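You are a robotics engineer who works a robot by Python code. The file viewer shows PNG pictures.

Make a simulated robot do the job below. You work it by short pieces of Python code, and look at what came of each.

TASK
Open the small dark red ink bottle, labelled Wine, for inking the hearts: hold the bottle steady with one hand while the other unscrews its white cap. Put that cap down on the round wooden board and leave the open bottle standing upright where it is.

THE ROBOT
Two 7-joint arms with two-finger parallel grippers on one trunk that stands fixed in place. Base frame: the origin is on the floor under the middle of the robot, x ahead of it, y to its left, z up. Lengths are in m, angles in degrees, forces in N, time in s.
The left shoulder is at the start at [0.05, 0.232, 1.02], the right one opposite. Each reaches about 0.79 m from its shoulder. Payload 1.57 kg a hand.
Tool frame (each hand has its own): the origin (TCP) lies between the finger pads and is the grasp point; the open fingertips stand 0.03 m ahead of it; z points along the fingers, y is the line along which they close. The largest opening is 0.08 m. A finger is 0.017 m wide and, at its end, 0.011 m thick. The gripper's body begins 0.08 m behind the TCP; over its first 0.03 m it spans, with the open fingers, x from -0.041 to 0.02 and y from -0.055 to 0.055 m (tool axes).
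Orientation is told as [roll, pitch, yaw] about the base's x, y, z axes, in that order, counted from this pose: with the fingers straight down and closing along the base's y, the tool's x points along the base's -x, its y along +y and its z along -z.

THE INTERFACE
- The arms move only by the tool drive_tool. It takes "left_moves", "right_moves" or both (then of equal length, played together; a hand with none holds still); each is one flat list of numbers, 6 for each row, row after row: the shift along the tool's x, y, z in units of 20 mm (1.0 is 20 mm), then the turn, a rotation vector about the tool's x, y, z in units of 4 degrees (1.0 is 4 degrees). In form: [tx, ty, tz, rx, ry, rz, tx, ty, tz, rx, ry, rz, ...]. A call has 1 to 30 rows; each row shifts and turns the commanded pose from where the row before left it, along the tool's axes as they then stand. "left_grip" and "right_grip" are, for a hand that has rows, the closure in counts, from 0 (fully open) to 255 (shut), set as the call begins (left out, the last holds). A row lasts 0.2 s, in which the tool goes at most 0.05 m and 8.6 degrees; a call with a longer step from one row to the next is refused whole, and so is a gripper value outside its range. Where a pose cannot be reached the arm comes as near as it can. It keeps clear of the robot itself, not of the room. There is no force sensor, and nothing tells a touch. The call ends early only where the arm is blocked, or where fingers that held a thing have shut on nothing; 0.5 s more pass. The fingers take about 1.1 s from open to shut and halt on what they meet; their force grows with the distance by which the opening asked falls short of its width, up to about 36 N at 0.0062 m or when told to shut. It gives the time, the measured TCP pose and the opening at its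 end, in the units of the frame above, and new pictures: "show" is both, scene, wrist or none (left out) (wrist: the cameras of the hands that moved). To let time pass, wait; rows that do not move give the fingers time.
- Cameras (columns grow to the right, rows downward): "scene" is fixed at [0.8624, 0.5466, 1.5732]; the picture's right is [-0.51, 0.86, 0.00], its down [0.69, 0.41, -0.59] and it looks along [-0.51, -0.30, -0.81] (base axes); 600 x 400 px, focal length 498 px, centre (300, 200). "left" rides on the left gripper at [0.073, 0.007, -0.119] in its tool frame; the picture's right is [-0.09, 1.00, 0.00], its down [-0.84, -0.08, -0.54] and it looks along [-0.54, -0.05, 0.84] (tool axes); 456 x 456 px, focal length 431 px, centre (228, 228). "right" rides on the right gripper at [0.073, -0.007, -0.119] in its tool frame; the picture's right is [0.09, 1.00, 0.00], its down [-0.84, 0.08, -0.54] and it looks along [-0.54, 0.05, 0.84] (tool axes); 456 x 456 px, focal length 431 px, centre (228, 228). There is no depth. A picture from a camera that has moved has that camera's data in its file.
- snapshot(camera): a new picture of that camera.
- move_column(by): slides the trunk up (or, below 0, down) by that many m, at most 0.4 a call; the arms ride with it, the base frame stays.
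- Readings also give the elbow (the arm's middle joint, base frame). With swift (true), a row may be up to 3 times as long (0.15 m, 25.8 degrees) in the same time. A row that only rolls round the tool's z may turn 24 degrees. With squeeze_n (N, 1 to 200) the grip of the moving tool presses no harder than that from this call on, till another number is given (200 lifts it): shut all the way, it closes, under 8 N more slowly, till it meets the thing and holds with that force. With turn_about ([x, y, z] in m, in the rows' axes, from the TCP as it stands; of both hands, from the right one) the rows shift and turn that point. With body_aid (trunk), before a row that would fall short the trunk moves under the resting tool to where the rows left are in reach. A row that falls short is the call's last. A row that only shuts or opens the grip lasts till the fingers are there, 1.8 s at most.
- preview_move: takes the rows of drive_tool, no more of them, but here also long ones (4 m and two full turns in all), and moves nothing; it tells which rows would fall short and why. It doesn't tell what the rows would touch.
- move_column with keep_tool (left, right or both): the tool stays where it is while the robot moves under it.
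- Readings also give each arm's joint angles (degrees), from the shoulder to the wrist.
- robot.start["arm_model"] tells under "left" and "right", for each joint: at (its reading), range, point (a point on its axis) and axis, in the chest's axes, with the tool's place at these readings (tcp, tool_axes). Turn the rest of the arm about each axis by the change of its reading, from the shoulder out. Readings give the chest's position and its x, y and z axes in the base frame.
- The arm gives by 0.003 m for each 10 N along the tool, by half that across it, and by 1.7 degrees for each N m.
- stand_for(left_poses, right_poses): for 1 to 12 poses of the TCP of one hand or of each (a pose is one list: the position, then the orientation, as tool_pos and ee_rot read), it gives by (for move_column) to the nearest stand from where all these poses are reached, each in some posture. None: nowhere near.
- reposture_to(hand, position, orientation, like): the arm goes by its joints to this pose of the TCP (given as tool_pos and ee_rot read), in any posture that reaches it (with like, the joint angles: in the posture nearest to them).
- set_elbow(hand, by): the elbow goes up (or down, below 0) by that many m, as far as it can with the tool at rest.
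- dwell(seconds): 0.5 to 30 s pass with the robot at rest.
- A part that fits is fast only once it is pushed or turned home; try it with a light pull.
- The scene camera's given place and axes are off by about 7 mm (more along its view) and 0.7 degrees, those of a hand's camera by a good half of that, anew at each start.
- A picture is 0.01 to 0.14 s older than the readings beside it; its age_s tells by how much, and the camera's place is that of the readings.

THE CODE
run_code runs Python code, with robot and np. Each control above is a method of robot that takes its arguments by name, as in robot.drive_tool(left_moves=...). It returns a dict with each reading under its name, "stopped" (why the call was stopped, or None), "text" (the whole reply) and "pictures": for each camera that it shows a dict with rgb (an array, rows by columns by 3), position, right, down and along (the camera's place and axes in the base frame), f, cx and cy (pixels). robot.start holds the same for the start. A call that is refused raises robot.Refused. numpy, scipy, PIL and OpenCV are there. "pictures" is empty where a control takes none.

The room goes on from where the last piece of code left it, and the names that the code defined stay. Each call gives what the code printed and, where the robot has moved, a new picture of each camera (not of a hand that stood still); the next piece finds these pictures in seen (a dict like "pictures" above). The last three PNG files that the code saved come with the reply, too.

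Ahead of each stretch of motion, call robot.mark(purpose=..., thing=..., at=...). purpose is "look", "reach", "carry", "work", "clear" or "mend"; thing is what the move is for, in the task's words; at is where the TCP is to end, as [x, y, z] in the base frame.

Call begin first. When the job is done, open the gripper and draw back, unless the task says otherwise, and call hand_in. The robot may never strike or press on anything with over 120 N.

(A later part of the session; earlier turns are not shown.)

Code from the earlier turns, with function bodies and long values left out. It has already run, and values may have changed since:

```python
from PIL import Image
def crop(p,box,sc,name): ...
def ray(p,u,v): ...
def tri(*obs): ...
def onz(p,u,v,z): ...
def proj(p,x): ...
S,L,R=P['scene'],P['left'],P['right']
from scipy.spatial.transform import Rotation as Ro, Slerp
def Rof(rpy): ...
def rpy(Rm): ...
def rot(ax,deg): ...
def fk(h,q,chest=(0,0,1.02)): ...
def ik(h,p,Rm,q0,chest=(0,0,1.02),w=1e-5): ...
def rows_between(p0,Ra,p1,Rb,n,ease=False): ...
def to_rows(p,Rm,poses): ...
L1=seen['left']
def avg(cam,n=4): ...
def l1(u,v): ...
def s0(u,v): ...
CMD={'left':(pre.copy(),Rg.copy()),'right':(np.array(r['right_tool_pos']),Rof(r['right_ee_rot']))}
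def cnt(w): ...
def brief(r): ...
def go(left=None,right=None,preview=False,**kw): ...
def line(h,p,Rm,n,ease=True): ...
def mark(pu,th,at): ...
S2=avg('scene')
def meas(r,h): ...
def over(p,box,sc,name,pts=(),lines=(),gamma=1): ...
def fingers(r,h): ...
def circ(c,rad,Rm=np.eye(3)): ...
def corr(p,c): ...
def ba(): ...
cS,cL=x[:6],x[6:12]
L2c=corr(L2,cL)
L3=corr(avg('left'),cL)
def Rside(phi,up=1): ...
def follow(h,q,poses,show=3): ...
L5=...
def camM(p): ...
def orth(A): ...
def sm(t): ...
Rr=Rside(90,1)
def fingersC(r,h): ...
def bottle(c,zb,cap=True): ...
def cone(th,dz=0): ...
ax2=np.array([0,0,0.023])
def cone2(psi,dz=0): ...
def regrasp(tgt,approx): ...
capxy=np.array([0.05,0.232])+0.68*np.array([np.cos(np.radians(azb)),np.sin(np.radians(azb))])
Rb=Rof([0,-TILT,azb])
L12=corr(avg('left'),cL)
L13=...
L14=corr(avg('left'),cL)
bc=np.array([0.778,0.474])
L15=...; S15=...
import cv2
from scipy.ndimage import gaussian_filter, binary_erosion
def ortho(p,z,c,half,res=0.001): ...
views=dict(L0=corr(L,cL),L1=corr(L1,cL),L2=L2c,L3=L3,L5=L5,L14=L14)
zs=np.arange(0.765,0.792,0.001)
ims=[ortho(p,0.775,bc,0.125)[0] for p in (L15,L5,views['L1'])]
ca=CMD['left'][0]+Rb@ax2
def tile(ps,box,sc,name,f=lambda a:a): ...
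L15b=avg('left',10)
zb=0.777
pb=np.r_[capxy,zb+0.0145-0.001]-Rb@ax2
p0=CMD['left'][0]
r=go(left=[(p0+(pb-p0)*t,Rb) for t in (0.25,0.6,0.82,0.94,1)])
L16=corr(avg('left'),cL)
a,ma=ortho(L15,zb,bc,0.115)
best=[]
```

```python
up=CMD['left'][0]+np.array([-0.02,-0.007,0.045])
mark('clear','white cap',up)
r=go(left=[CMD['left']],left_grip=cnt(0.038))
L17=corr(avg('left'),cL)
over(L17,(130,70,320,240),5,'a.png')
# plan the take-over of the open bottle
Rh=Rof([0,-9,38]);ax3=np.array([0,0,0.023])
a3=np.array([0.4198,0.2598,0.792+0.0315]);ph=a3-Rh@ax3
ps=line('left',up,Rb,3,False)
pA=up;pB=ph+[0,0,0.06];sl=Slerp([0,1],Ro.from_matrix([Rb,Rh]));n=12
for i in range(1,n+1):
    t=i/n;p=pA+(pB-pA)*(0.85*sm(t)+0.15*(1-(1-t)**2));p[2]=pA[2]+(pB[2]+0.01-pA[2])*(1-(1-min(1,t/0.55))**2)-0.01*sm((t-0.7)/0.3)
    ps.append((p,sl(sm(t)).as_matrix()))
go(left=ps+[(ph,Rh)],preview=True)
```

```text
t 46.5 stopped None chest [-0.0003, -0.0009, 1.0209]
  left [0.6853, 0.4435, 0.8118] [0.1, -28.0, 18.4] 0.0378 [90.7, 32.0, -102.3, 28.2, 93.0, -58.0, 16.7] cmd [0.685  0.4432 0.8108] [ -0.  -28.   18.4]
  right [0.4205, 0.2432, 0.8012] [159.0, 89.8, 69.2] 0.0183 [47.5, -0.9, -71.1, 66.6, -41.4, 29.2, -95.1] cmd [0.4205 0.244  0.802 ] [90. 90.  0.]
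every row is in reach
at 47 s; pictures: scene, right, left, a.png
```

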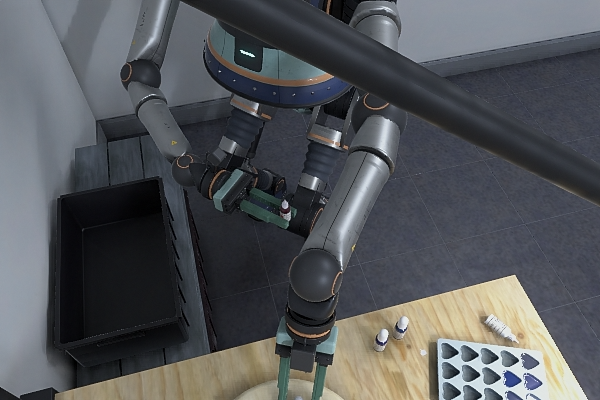

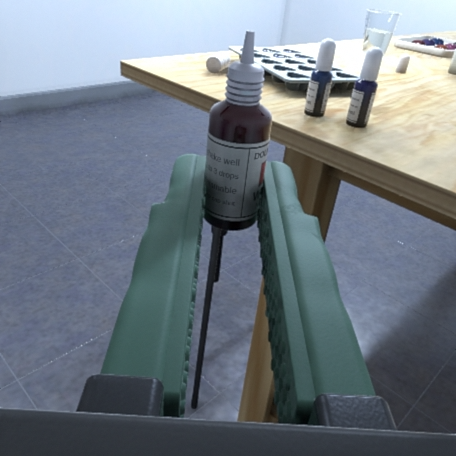

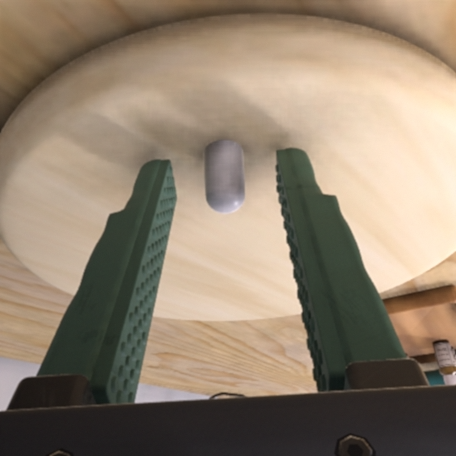

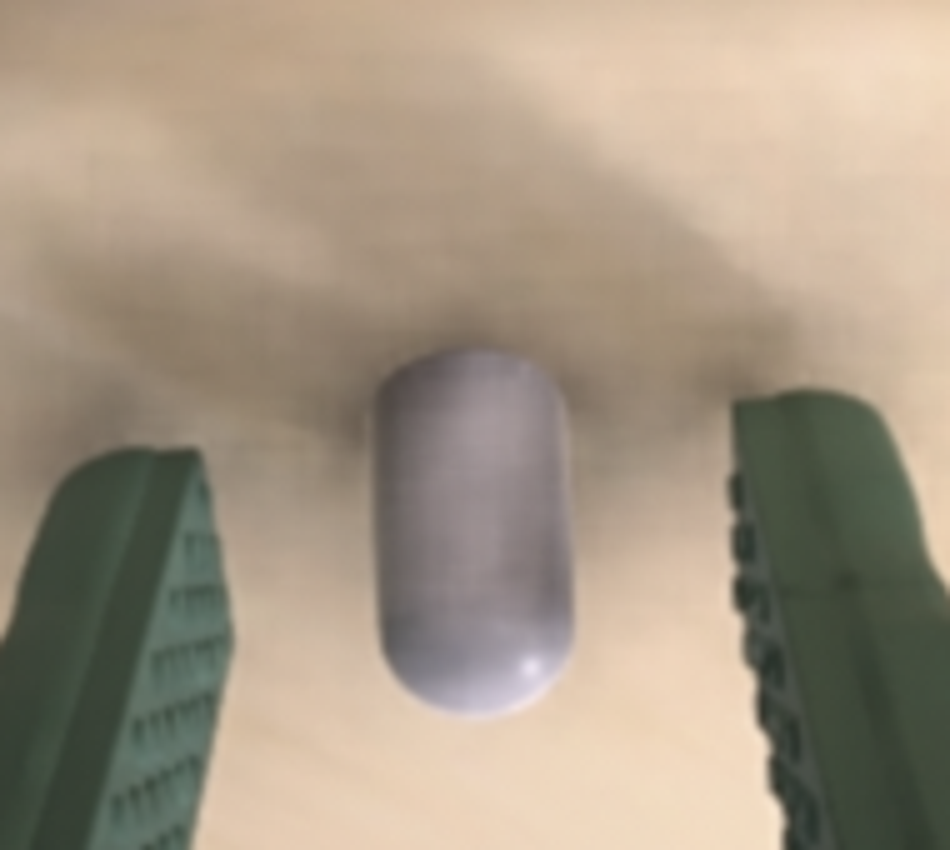

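```python
Rh=Rof([0,9,-30]);a3=np.array([0.4198,0.2598,0.8228]);ph=a3-Rh@ax3
Rp=Rof([0,9,-138]);wine0=np.array([0.5558,0.5560]);ap=np.r_[wine0,0.749+0.031];pp=ap-Rp@ax3
ps1=line('left',up,Rb,3,False);ps=[]
pA=up;pB=ph+[0,0,0.055];sl=Slerp([0,1],Ro.from_matrix([Rb,Rh]));n=13
for i in range(1,n+1):
    t=i/n;p=pA+(pB-pA)*(0.85*sm(t)+0.15*(1-(1-t)**2));p[2]=pA[2]+(pB[2]+0.01-pA[2])*(1-(1-min(1,t/0.6))**2)-0.01*sm((t-0.7)/0.3)
    ps.append((p,sl(sm(t)).as_matrix()))
rest=[(ph,Rh)]+rows_between(ph,Rh,pp+[0,0,0.09],Rp,14)+[(pp,Rp)]
pv=robot.preview_move(left_moves=to_rows(*CMD['left'],ps1[-1:]+ps+rest))['text'];print(pv)
if 'every row' in pv:
    r=go(left=ps1)
    mark('reach','open Wine ink bottle',ph)
    r=go(left=ps)
    L18=corr(avg('left'),cL);R18=avg('right')
    over(L18,(120,20,340,230),5,'a.png',lines=fingersC(r,'left')+bottle(a3,0.792,False)+[circ([*a3[:2],0.857],.001)])
```

```text
every row is in reach
t 47.7 stopped None chest [-0.0004, -0.001, 1.0195]
  left [0.6644, 0.4375, 0.8577] [0.1, -28.0, 18.4] 0.0378 [99.6, 39.8, -107.7, 45.2, 91.6, -61.6, 25.6] cmd [0.665  0.4362 0.8558] [ -0.  -28.   18.4]
  right [0.4205, 0.2432, 0.8013] [155.1, 89.8, 65.3] 0.0183 [47.7, -0.8, -71.2, 66.8, -41.4, 29.1, -94.9] cmd [0.4205 0.244  0.802 ] [90. 90.  0.]
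t 50.7 stopped None chest [0.0006, 0.0009, 1.0205]
  left [0.4223, 0.2593, 0.9007] [-0.2, 9.1, -30.1] 0.0378 [114.1, 48.3, -105.9, 97.8, 108.9, -99.1, 17.5] cmd [0.4229 0.258  0.9005] [ -0.   9. -30.]
  right [0.4205, 0.2432, 0.8012] [159.7, 89.8, 69.9] 0.0183 [47.5, -0.9, -71.1, 66.6, -41.4, 29.3, -95.2] cmd [0.4205 0.244  0.802 ] [90. 90.  0.]
at 51 s; pictures: scene, left, a.png
```

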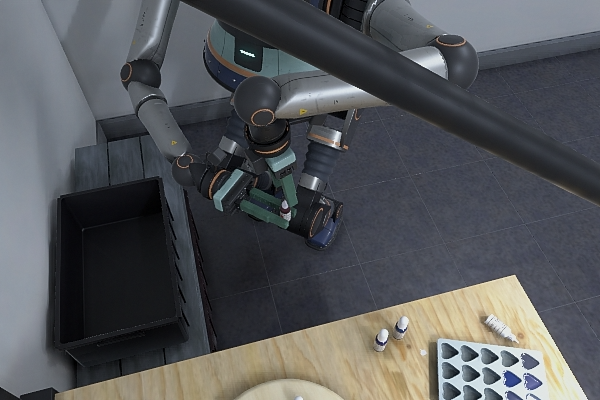

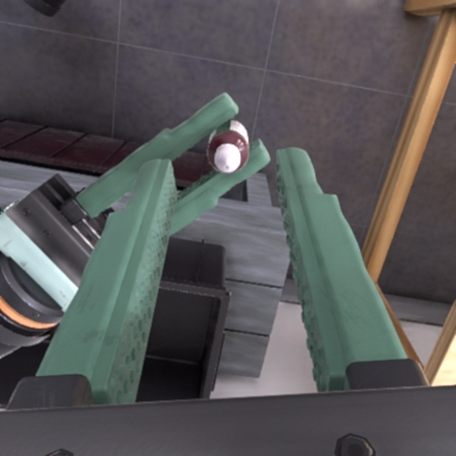

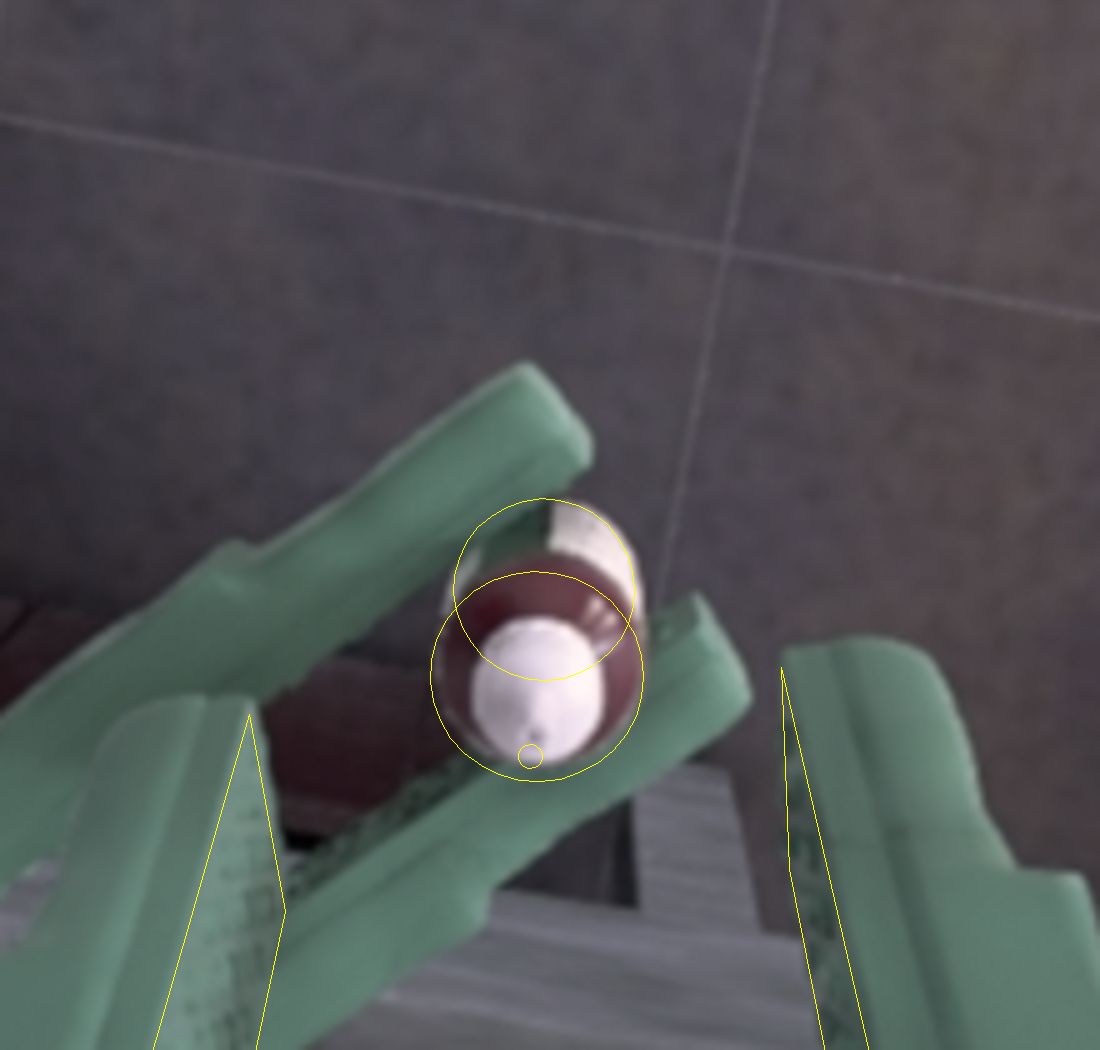

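```python
p0=CMD['left'][0]
r=go(left=[(p0+(ph-p0)*t,Rh) for t in (0.2,0.5,0.78,0.94,1)])
L19=corr(avg('left'),cL);R19=avg('right')
over(L19,(120,60,340,270),4,'a.png',lines=fingersC(r,'left')+bottle(a3,0.792,False)+[circ([*a3[:2],0.857],.001)])
over(R19,(110,10,360,240),4,'b.png',lines=fingersC(r,'left')+fingersC(r,'right'))
```

```text
t 52.2 stopped None chest [-0.0006, 0.0013, 1.0202]
  left [0.4217, 0.2588, 0.8468] [-0.1, 9.0, -30.0] 0.0378 [109.4, 48.9, -109.4, 100.0, 104.7, -92.1, 18.2] cmd [0.4229 0.258  0.8455] [  0.   9. -30.]
  right [0.4205, 0.2433, 0.8011] [164.3, 89.8, 74.5] 0.0183 [47.6, -0.9, -71.1, 66.6, -41.4, 29.2, -95.1] cmd [0.4205 0.244  0.802 ] [90. 90.  0.]
at 52 s; pictures: scene, right, left, a.png, b.png
```

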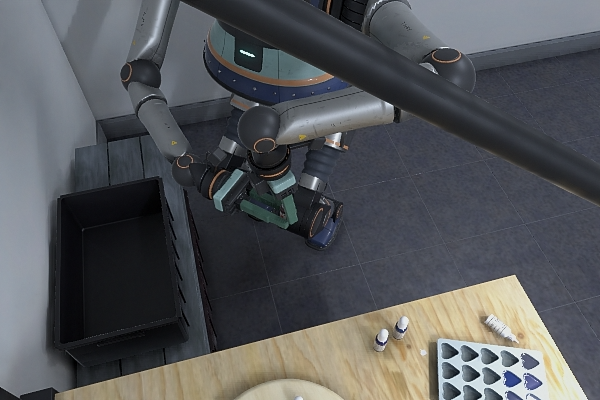

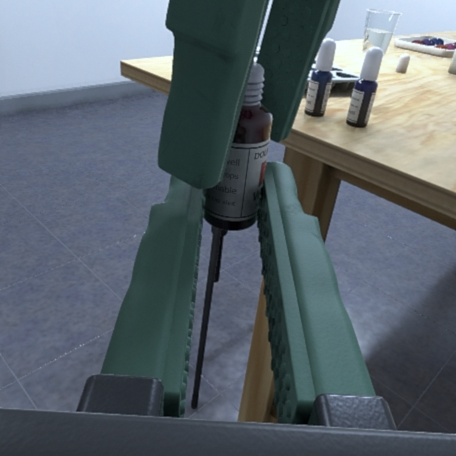

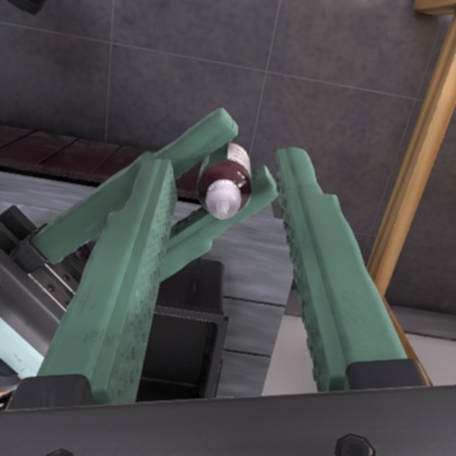

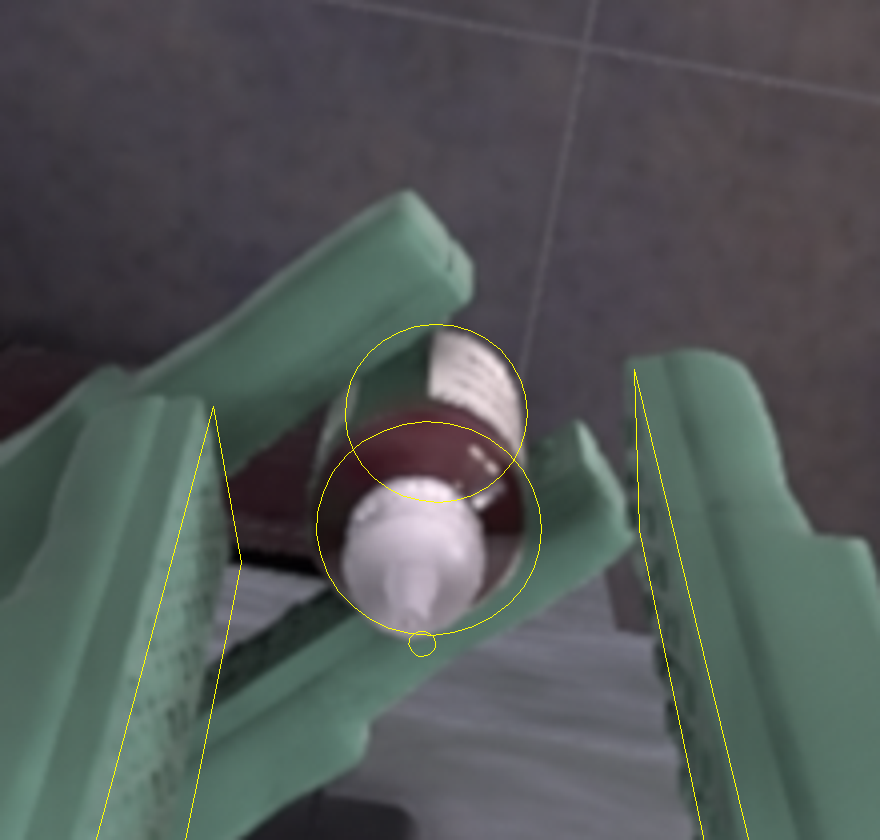

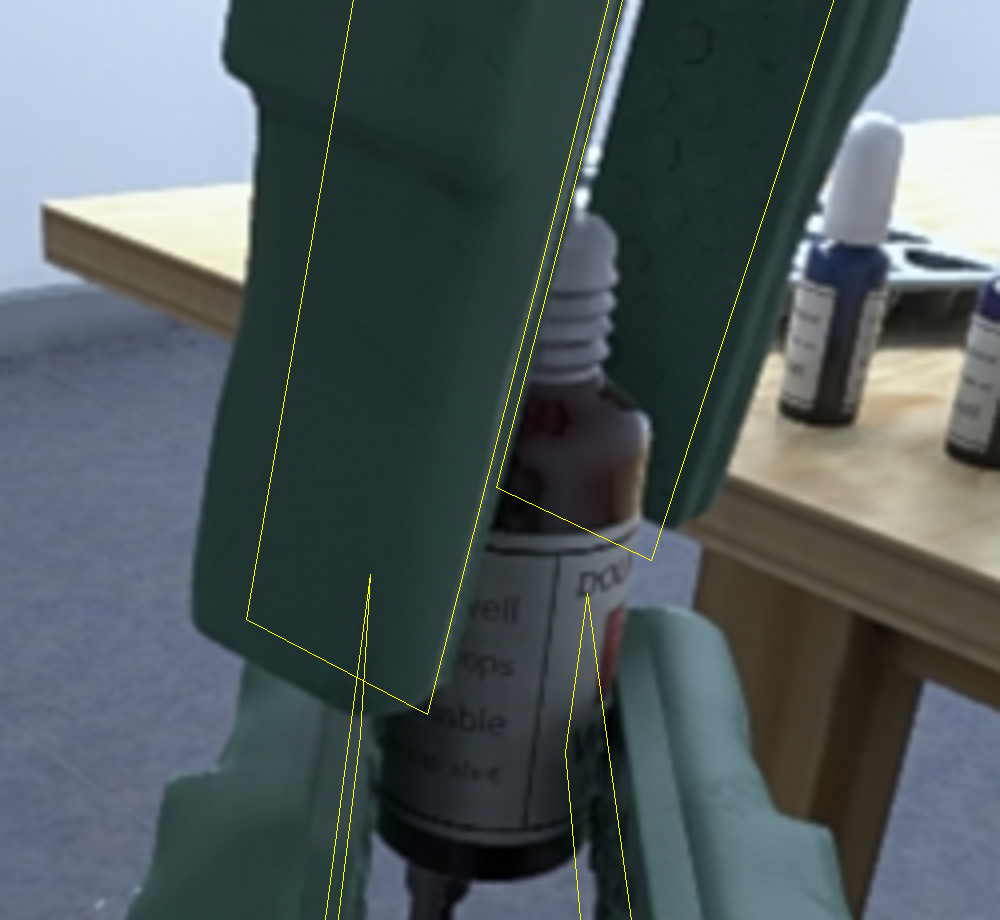

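```python
r=go(left=[CMD['left']],left_grip=255,squeeze_n=14)
rtake=r
L20=corr(avg('left'),cL);R20=avg('right')
over(L20,(120,60,340,270),4,'a.png');over(R20,(110,10,360,240),4,'b.png')
```

```text
t 53.7 stopped None chest [-0.0006, 0.0013, 1.0202]
  left [0.4215, 0.2587, 0.8469] [-0.1, 9.0, -30.0] 0.0186 [109.4, 48.9, -109.4, 100.0, 104.8, -92.1, 18.2] cmd [0.4229 0.258  0.8455] [  0.   9. -30.]
  right [0.4206, 0.2432, 0.8012] [159.3, 89.8, 69.5] 0.0183 [47.6, -0.8, -71.2, 66.7, -41.4, 29.2, -95.1] cmd [0.4205 0.244  0.802 ] [90. 90.  0.]
at 54 s; pictures: scene, right, left, a.png, b.png
```

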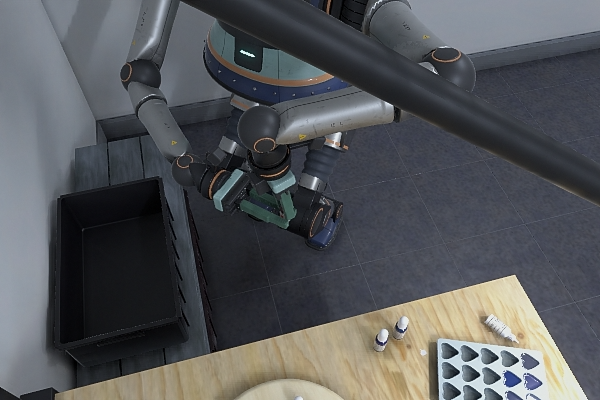

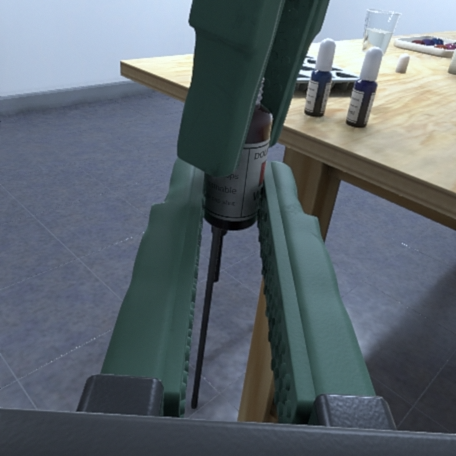

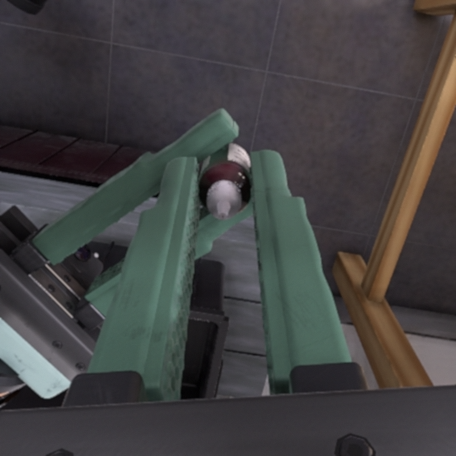

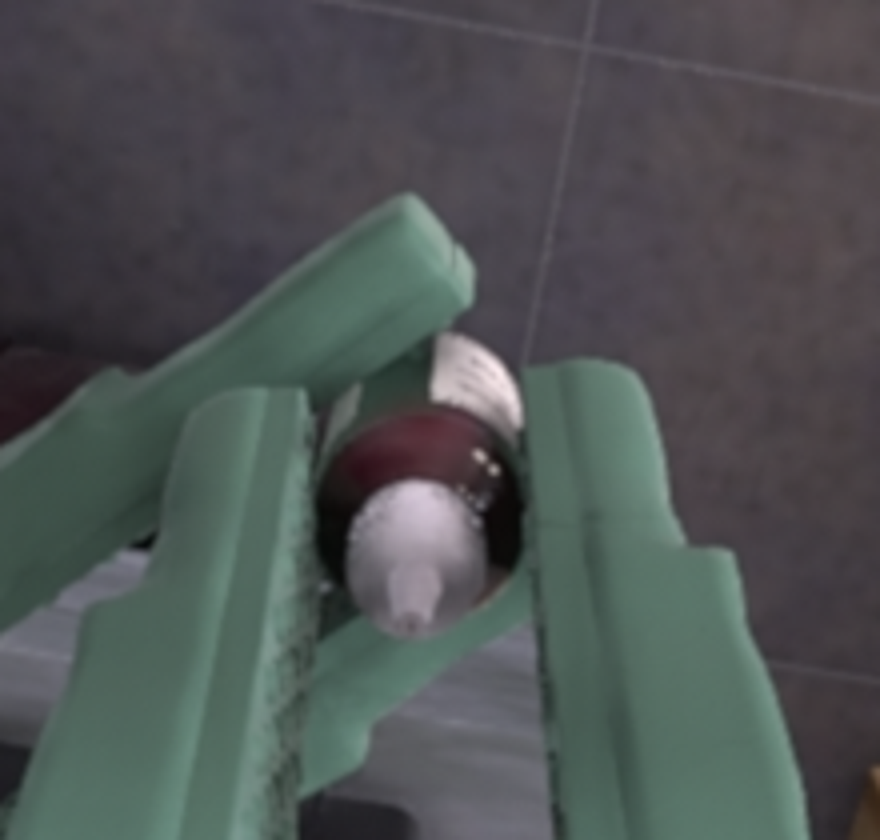

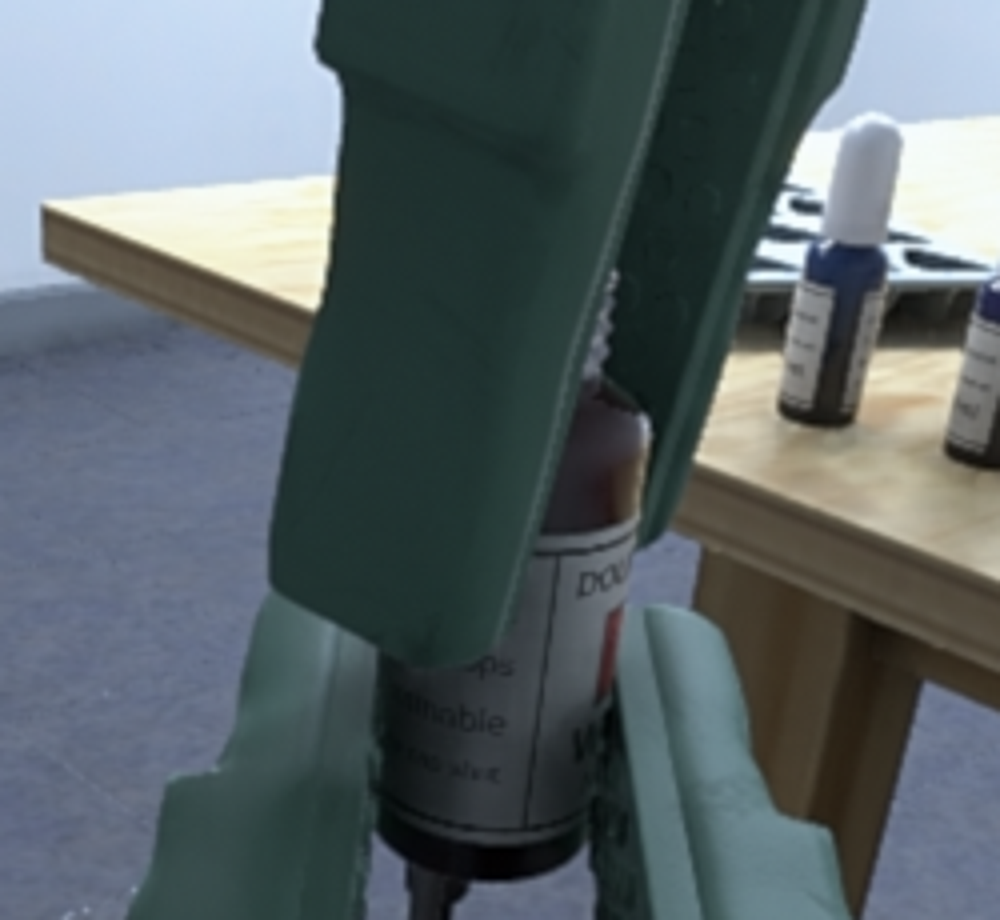

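```python
back=CMD['right'][0]+np.array([0,-0.08,0])
mark('clear','open Wine ink bottle',back)
r=go(right=[CMD['right']]*3+line('right',back,Rr,5),right_grip=0)
if r['left_opening']>0.016 and not r['stopped']:
    pp=np.r_[wine0,0.78]-Rp@ax3;pp[2]=0.8015
    mark('carry','open Wine ink bottle',pp)
    pA=CMD['left'][0];pB=pp+[0,0,0.092];n=18;ps=[]
    wts=np.minimum(1,np.minimum(np.arange(1,n+1)/3,(n-np.arange(n))/4));cum=np.cumsum(wts)/wts.sum()
    for i in range(1,n+1):
        t=i/n;p=pA+(pB-pA)*sm(t);p[2]=pA[2]+(pB[2]-pA[2])*sm(t/0.5)
        ps.append((p,Rof([0,9,-30-108*cum[i-1]])))
    pv=robot.preview_move(left_moves=to_rows(*CMD['left'],ps+[(pp,Rp)]))['text'];print(pv)
    if 'every row' in pv:
        r=go(left=ps)
        L21=corr(avg('left'),cL);R21=avg('right')
        over(L21,(120,0,340,240),4,'a.png',lines=[circ([*wine0,0.749],.01)]);over(R21,(250,0,400,120),7,'b.png',lines=[circ([*wine0,0.749],.01)])
```

```text
t 56.7 stopped None chest [-0.0006, 0.0013, 1.0202]
  left [0.4215, 0.2587, 0.8468] [-0.1, 9.0, -30.0] 0.0186 [109.4, 48.9, -109.4, 100.0, 104.8, -92.1, 18.2] cmd [0.4229 0.258  0.8455] [  0.   9. -30.]
  right [0.4194, 0.1639, 0.8016] [127.2, 89.9, 37.4] 0.0798 [45.5, 13.8, -69.7, 80.6, -41.1, 30.8, -92.6] cmd [0.4205 0.164  0.802 ] [90. 90.  0.]
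every row is in reach
t 60.8 stopped None chest [-0.0005, 0.0013, 1.0202]
  left [0.554, 0.556, 0.8938] [0.0, 9.0, -138.1] 0.0186 [103.4, 45.1, -103.0, 27.6, 93.9, -88.5, -156.4] cmd [0.5531 0.5536 0.8935] [   0.    9. -138.]
  right [0.4196, 0.1644, 0.8015] [147.3, 89.9, 57.5] 0.0798 [45.5, 13.7, -69.7, 80.4, -41.1, 30.9, -92.7] cmd [0.4205 0.164  0.802 ] [90. 90.  0.]
at 61 s; pictures: scene, right, left, a.png, b.png
```

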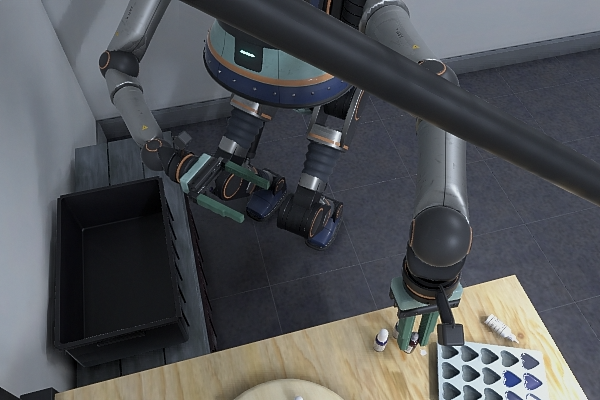

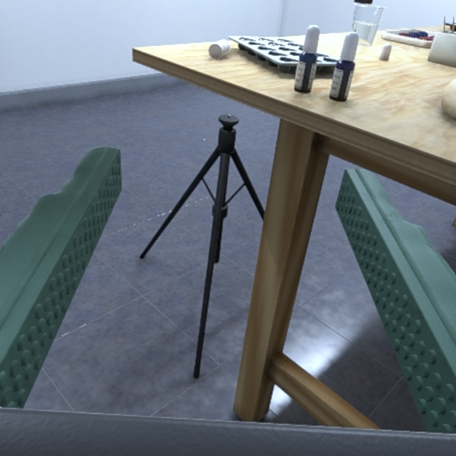

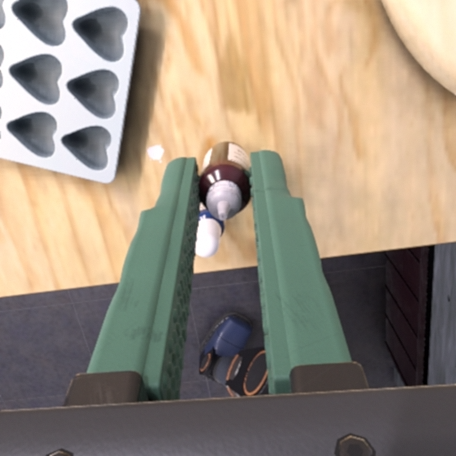

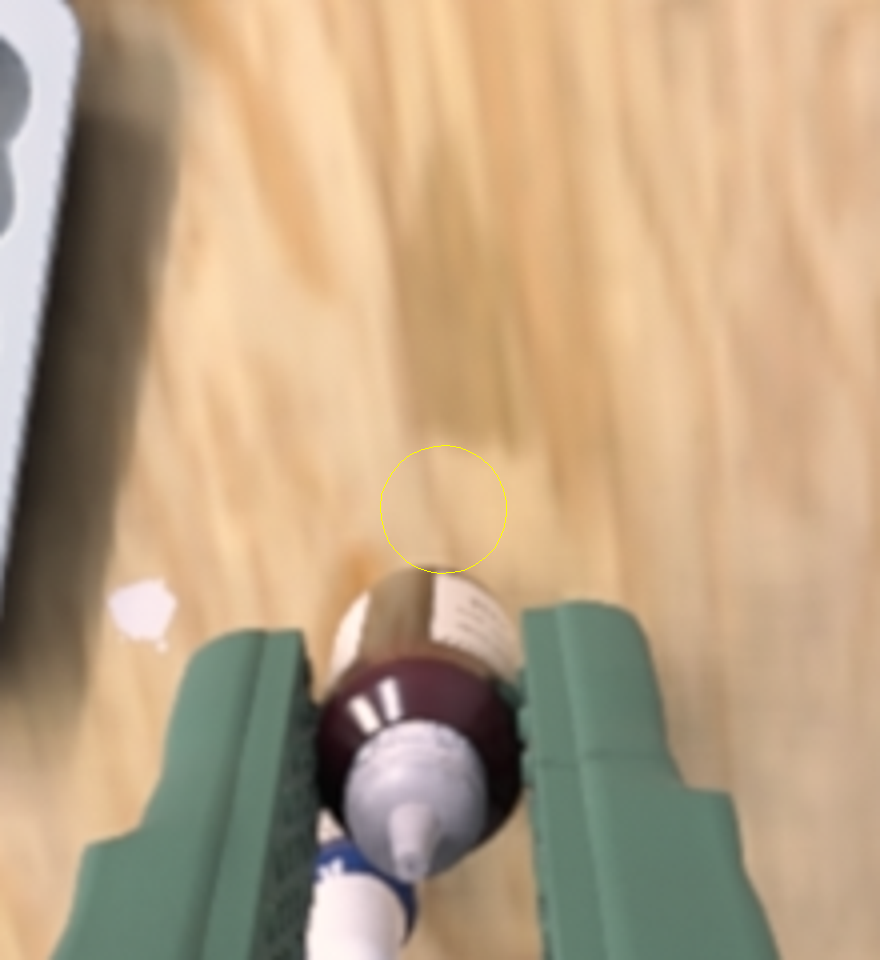

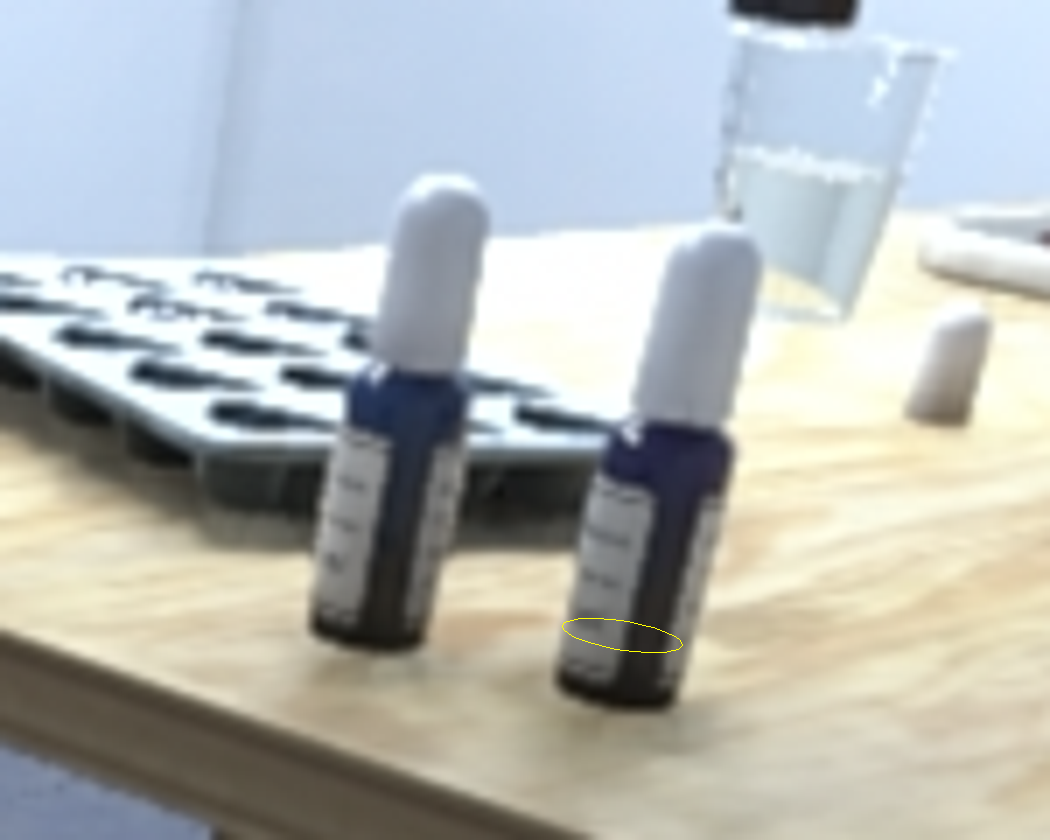

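```python
pp=pp+[-0.0005,-0.0005,0.0003]
p0=CMD['left'][0]
r=go(left=[(p0+(pp-p0)*t,Rp) for t in (0.1,0.3,0.54,0.74,0.87,0.945,0.982,1)])
L22=corr(avg('left'),cL);R22=avg('right');S22=corr(avg('scene'),cS)
over(L22,(120,60,340,290),4,'a.png',lines=[circ([*wine0,0.749],.01)]);over(R22,(250,0,400,120),7,'b.png',lines=[circ([*wine0,0.749],.01)])
tile([S2,S22],(365,310,445,385),8,'c.png');print(L21['position'],L22['position'],pp-p0)
```

```text
t 62.5 stopped None chest [-0.0008, 0.0011, 1.0206]
  left [0.5535, 0.5544, 0.8048] [-0.1, 9.1, -138.1] 0.0186 [93.9, 48.8, -104.3, 34.8, 96.5, -77.7, -152.2] cmd [0.5526 0.5531 0.8018] [   0.    9. -138.]
  right [0.4194, 0.1643, 0.8017] [142.2, 89.9, 52.2] 0.0798 [45.4, 13.6, -69.6, 80.4, -41.1, 30.9, -92.8] cmd [0.4205 0.164  0.802 ] [90. 90.  0.]
[0.5991 0.5843 1.0232] [0.5978 0.5831 0.9322] [-0.0005 -0.0005 -0.0917]
at 63 s; pictures: scene, right, left, a.png, b.png, c.png
```

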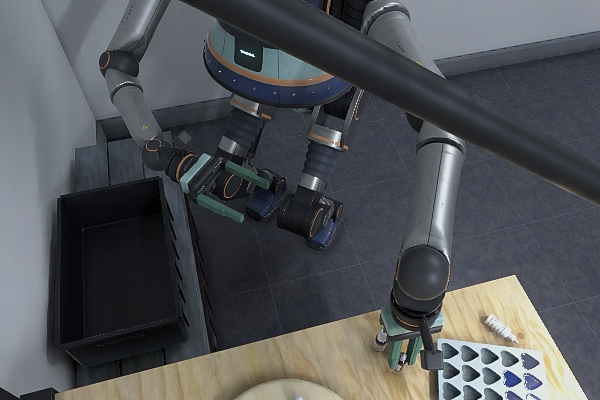

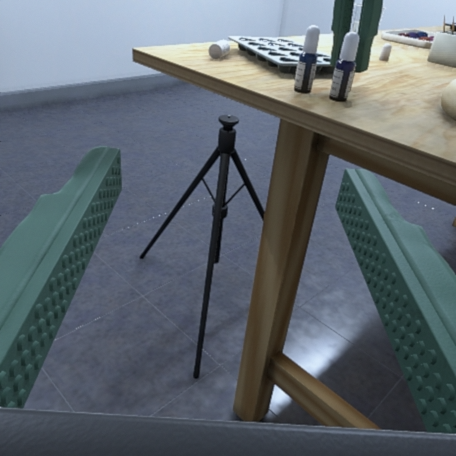

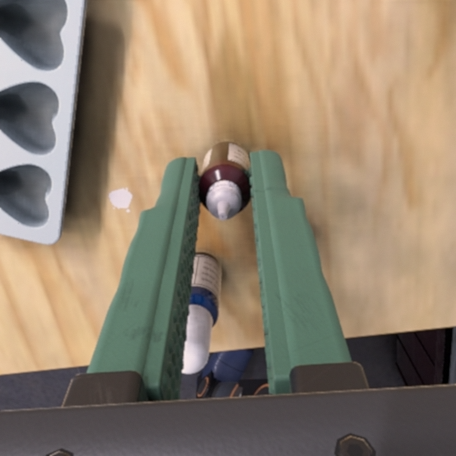

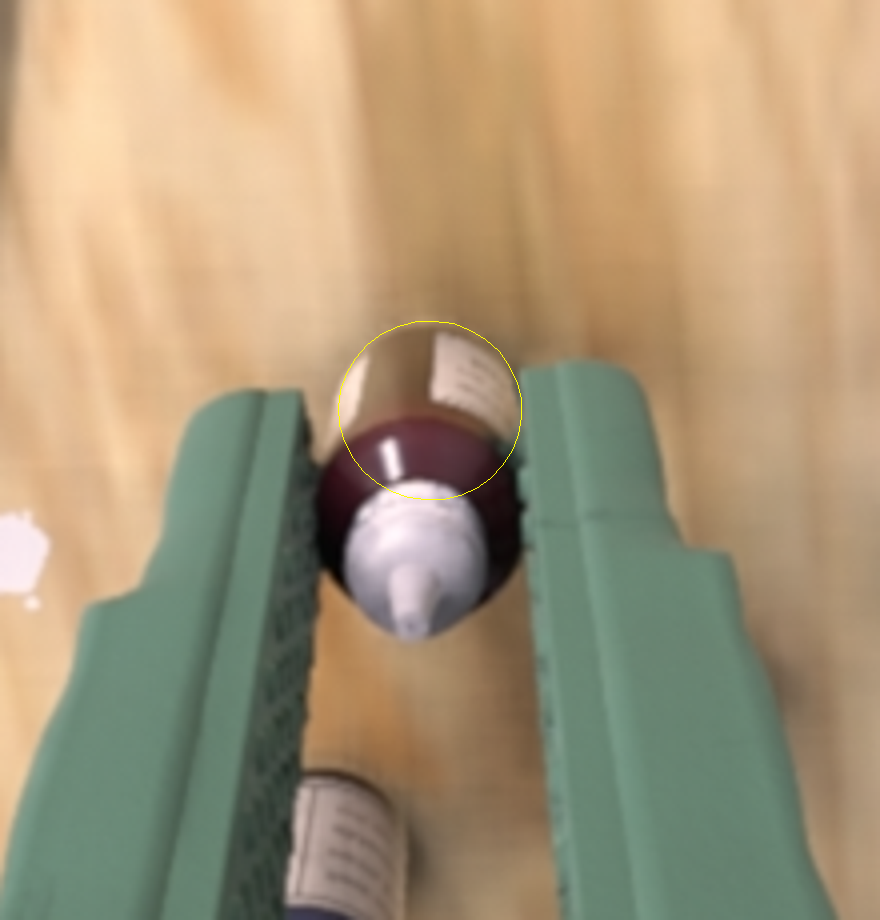

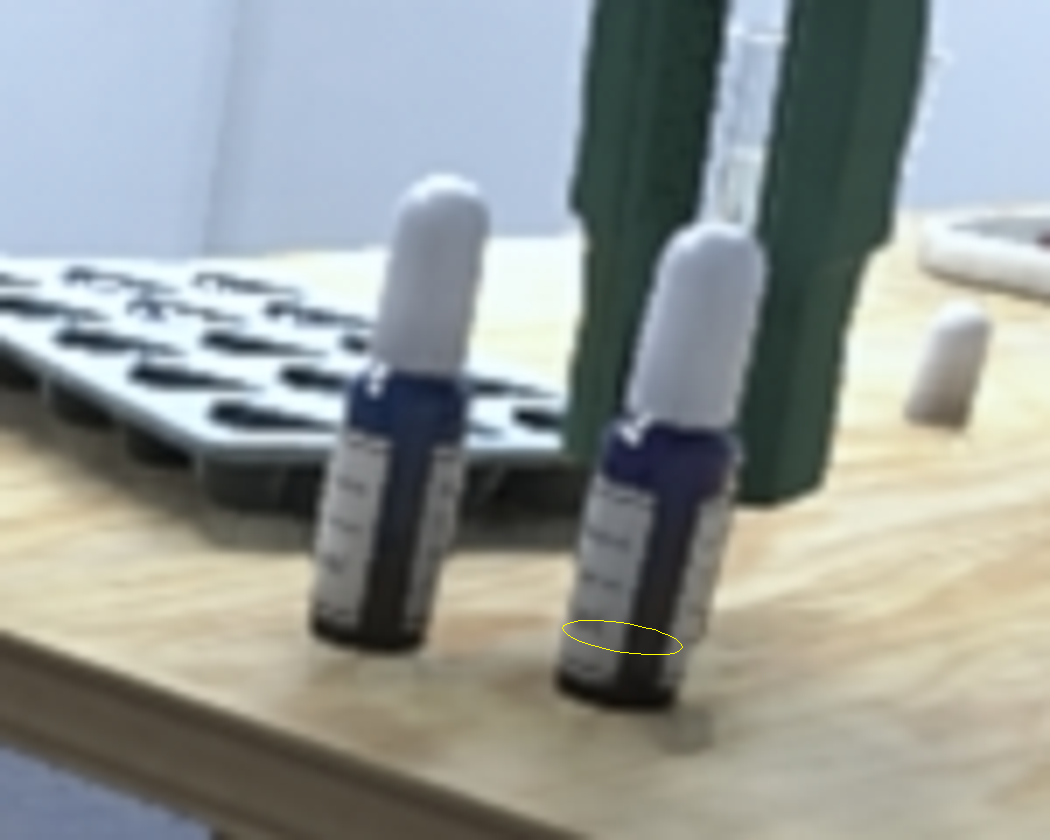

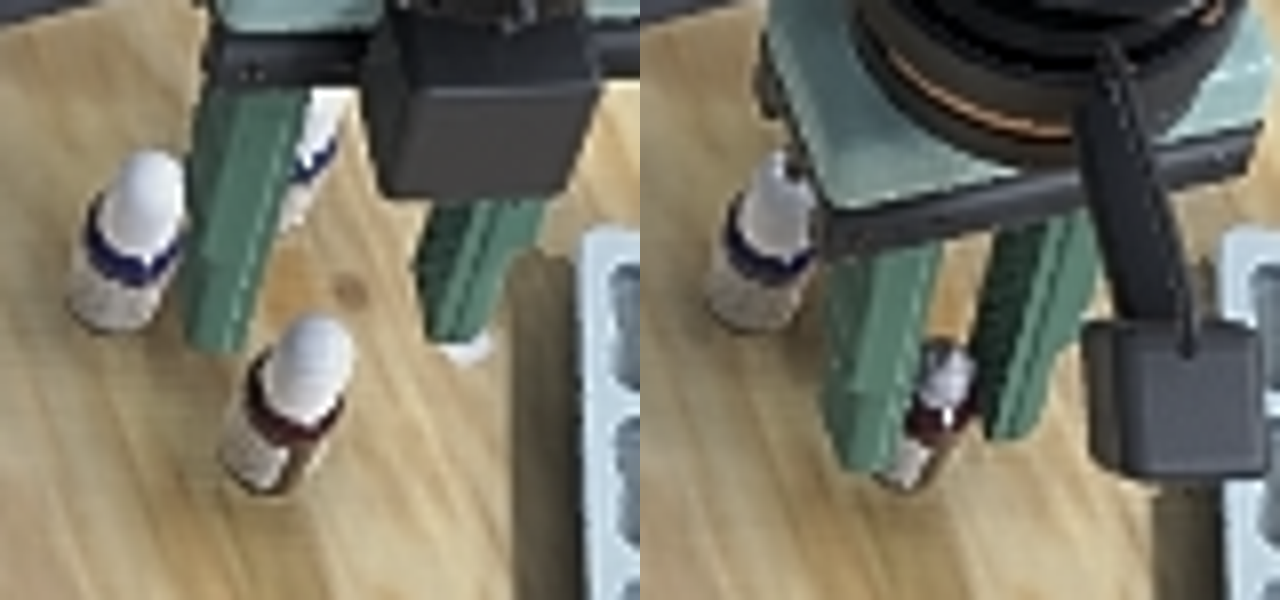

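```python
p0=CMD['left'][0];pend=p0+np.array([-0.06,-0.045,0.15])
mark('clear','open Wine ink bottle',pend)
r=go(left=[CMD['left']],left_grip=cnt(0.038))
L23=avg('left');over(L23,(120,60,340,290),3,'a.png')
ps=[(p0+np.array(d),Rp) for d in ([0,0,.008],[0,0,.026],[0,0,.05],[-.003,-.002,.075],[-.012,-.009,.1],[-.028,-.021,.122],[-.045,-.034,.138],[-.056,-.042,.147],[-.06,-.045,.15])]
pv=robot.preview_move(left_moves=to_rows(*CMD['left'],ps))['text'];print(pv)
if r['left_opening']>0.033 and 'every row' in pv:
    r=go(left=ps)
    S24=avg('scene');L24=avg('left')
    tile([S,S24],(230,270,560,400),2,'b.png');tile([S,S24],(365,310,445,385),8,'c.png')
```

```text
t 63.3 stopped None chest [-0.0006, 0.0013, 1.0205]
  left [0.5533, 0.5541, 0.8025] [-0.1, 9.1, -138.1] 0.0386 [93.7, 48.9, -104.3, 35.1, 96.5, -77.4, -152.0] cmd [0.5526 0.5531 0.8018] [   0.    9. -138.]
  right [0.4198, 0.1634, 0.8014] [149.3, 89.9, 59.5] 0.0798 [45.5, 13.6, -69.6, 80.4, -41.1, 30.9, -92.7] cmd [0.4205 0.164  0.802 ] [90. 90.  0.]
every row is in reach
t 65.6 stopped None chest [0.0008, -0.0001, 1.0214]
  left [0.4927, 0.5103, 0.9545] [-0.1, 9.1, -138.0] 0.0386 [116.9, 61.7, -103.6, 65.5, 90.6, -97.9, -136.2] cmd [0.4926 0.5081 0.9518] [   0.    9. -138.]
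  right [0.4197, 0.1634, 0.8014] [147.7, 89.9, 57.9] 0.0798 [45.3, 13.6, -69.6, 80.2, -41.1, 31.0, -92.9] cmd [0.4205 0.164  0.802 ] [90. 90.  0.]
at 66 s; pictures: scene, right, left, a.png, b.png, c.png
```

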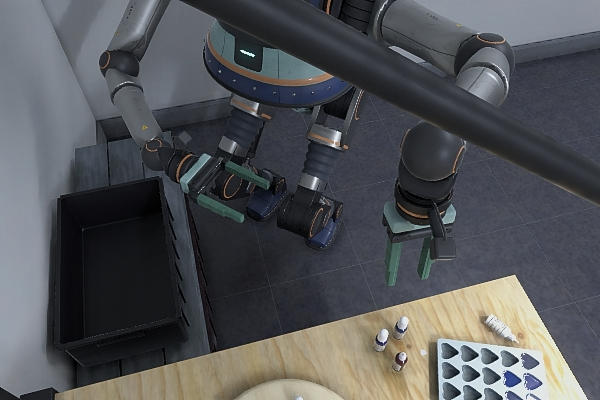

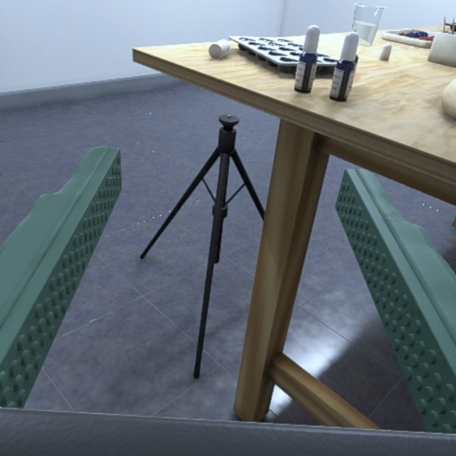

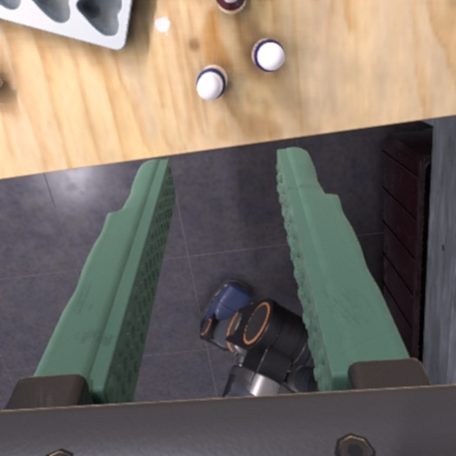

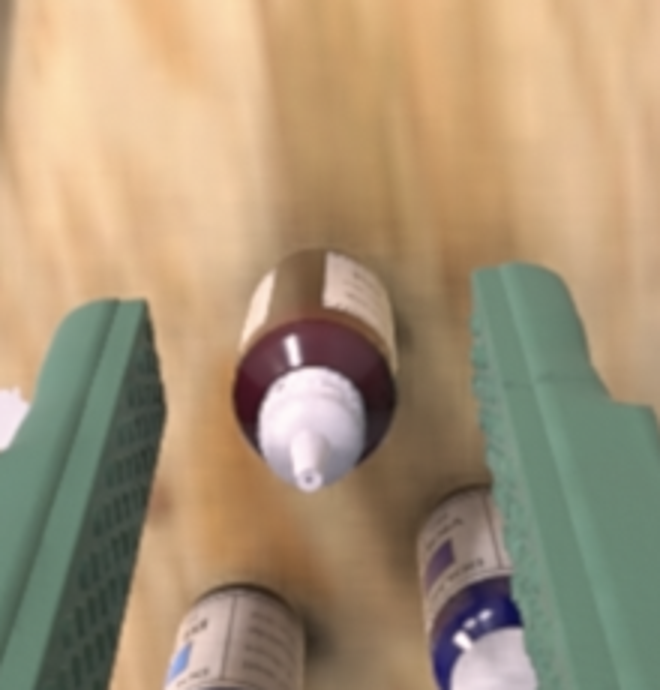

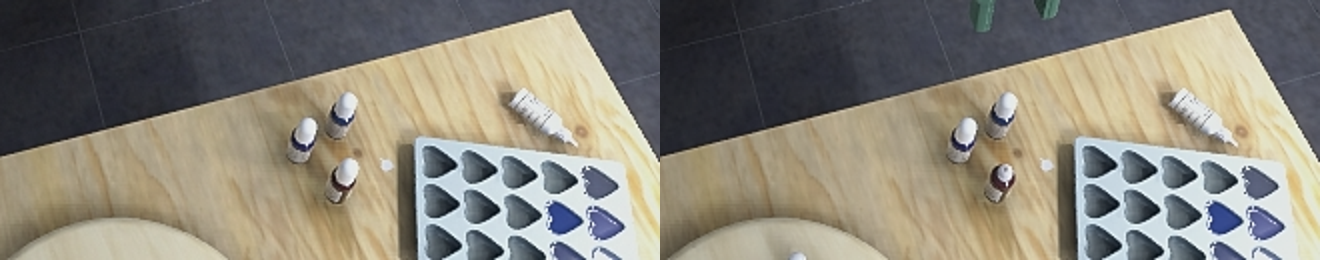

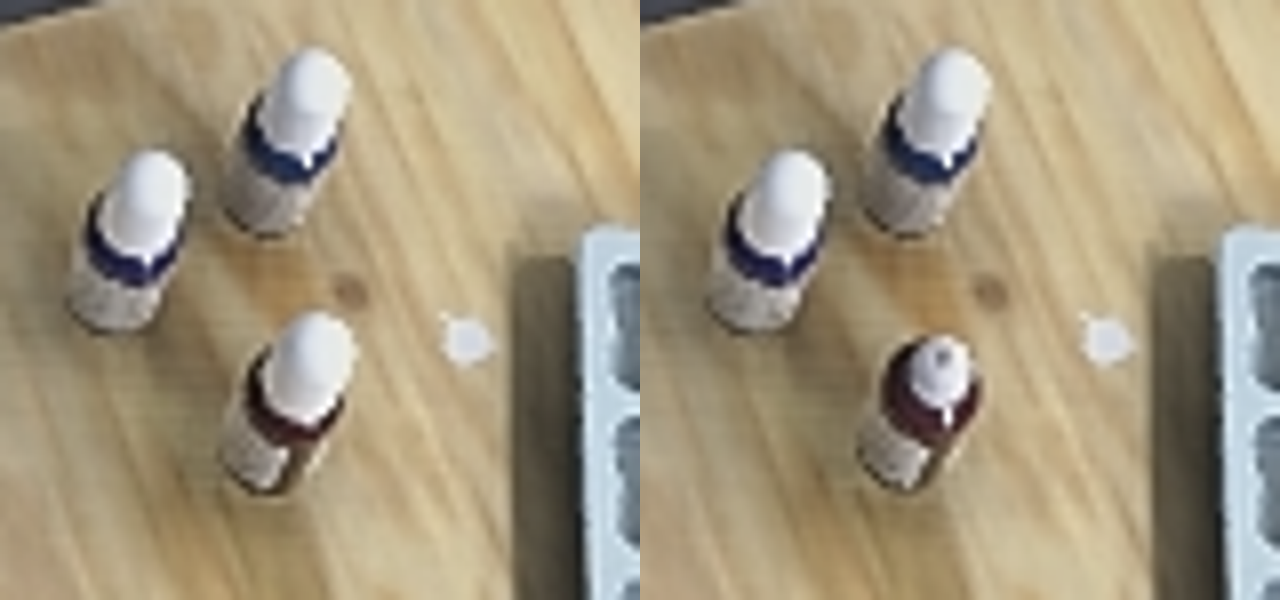

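Request:
hand_in()

```text
Handed in.
```

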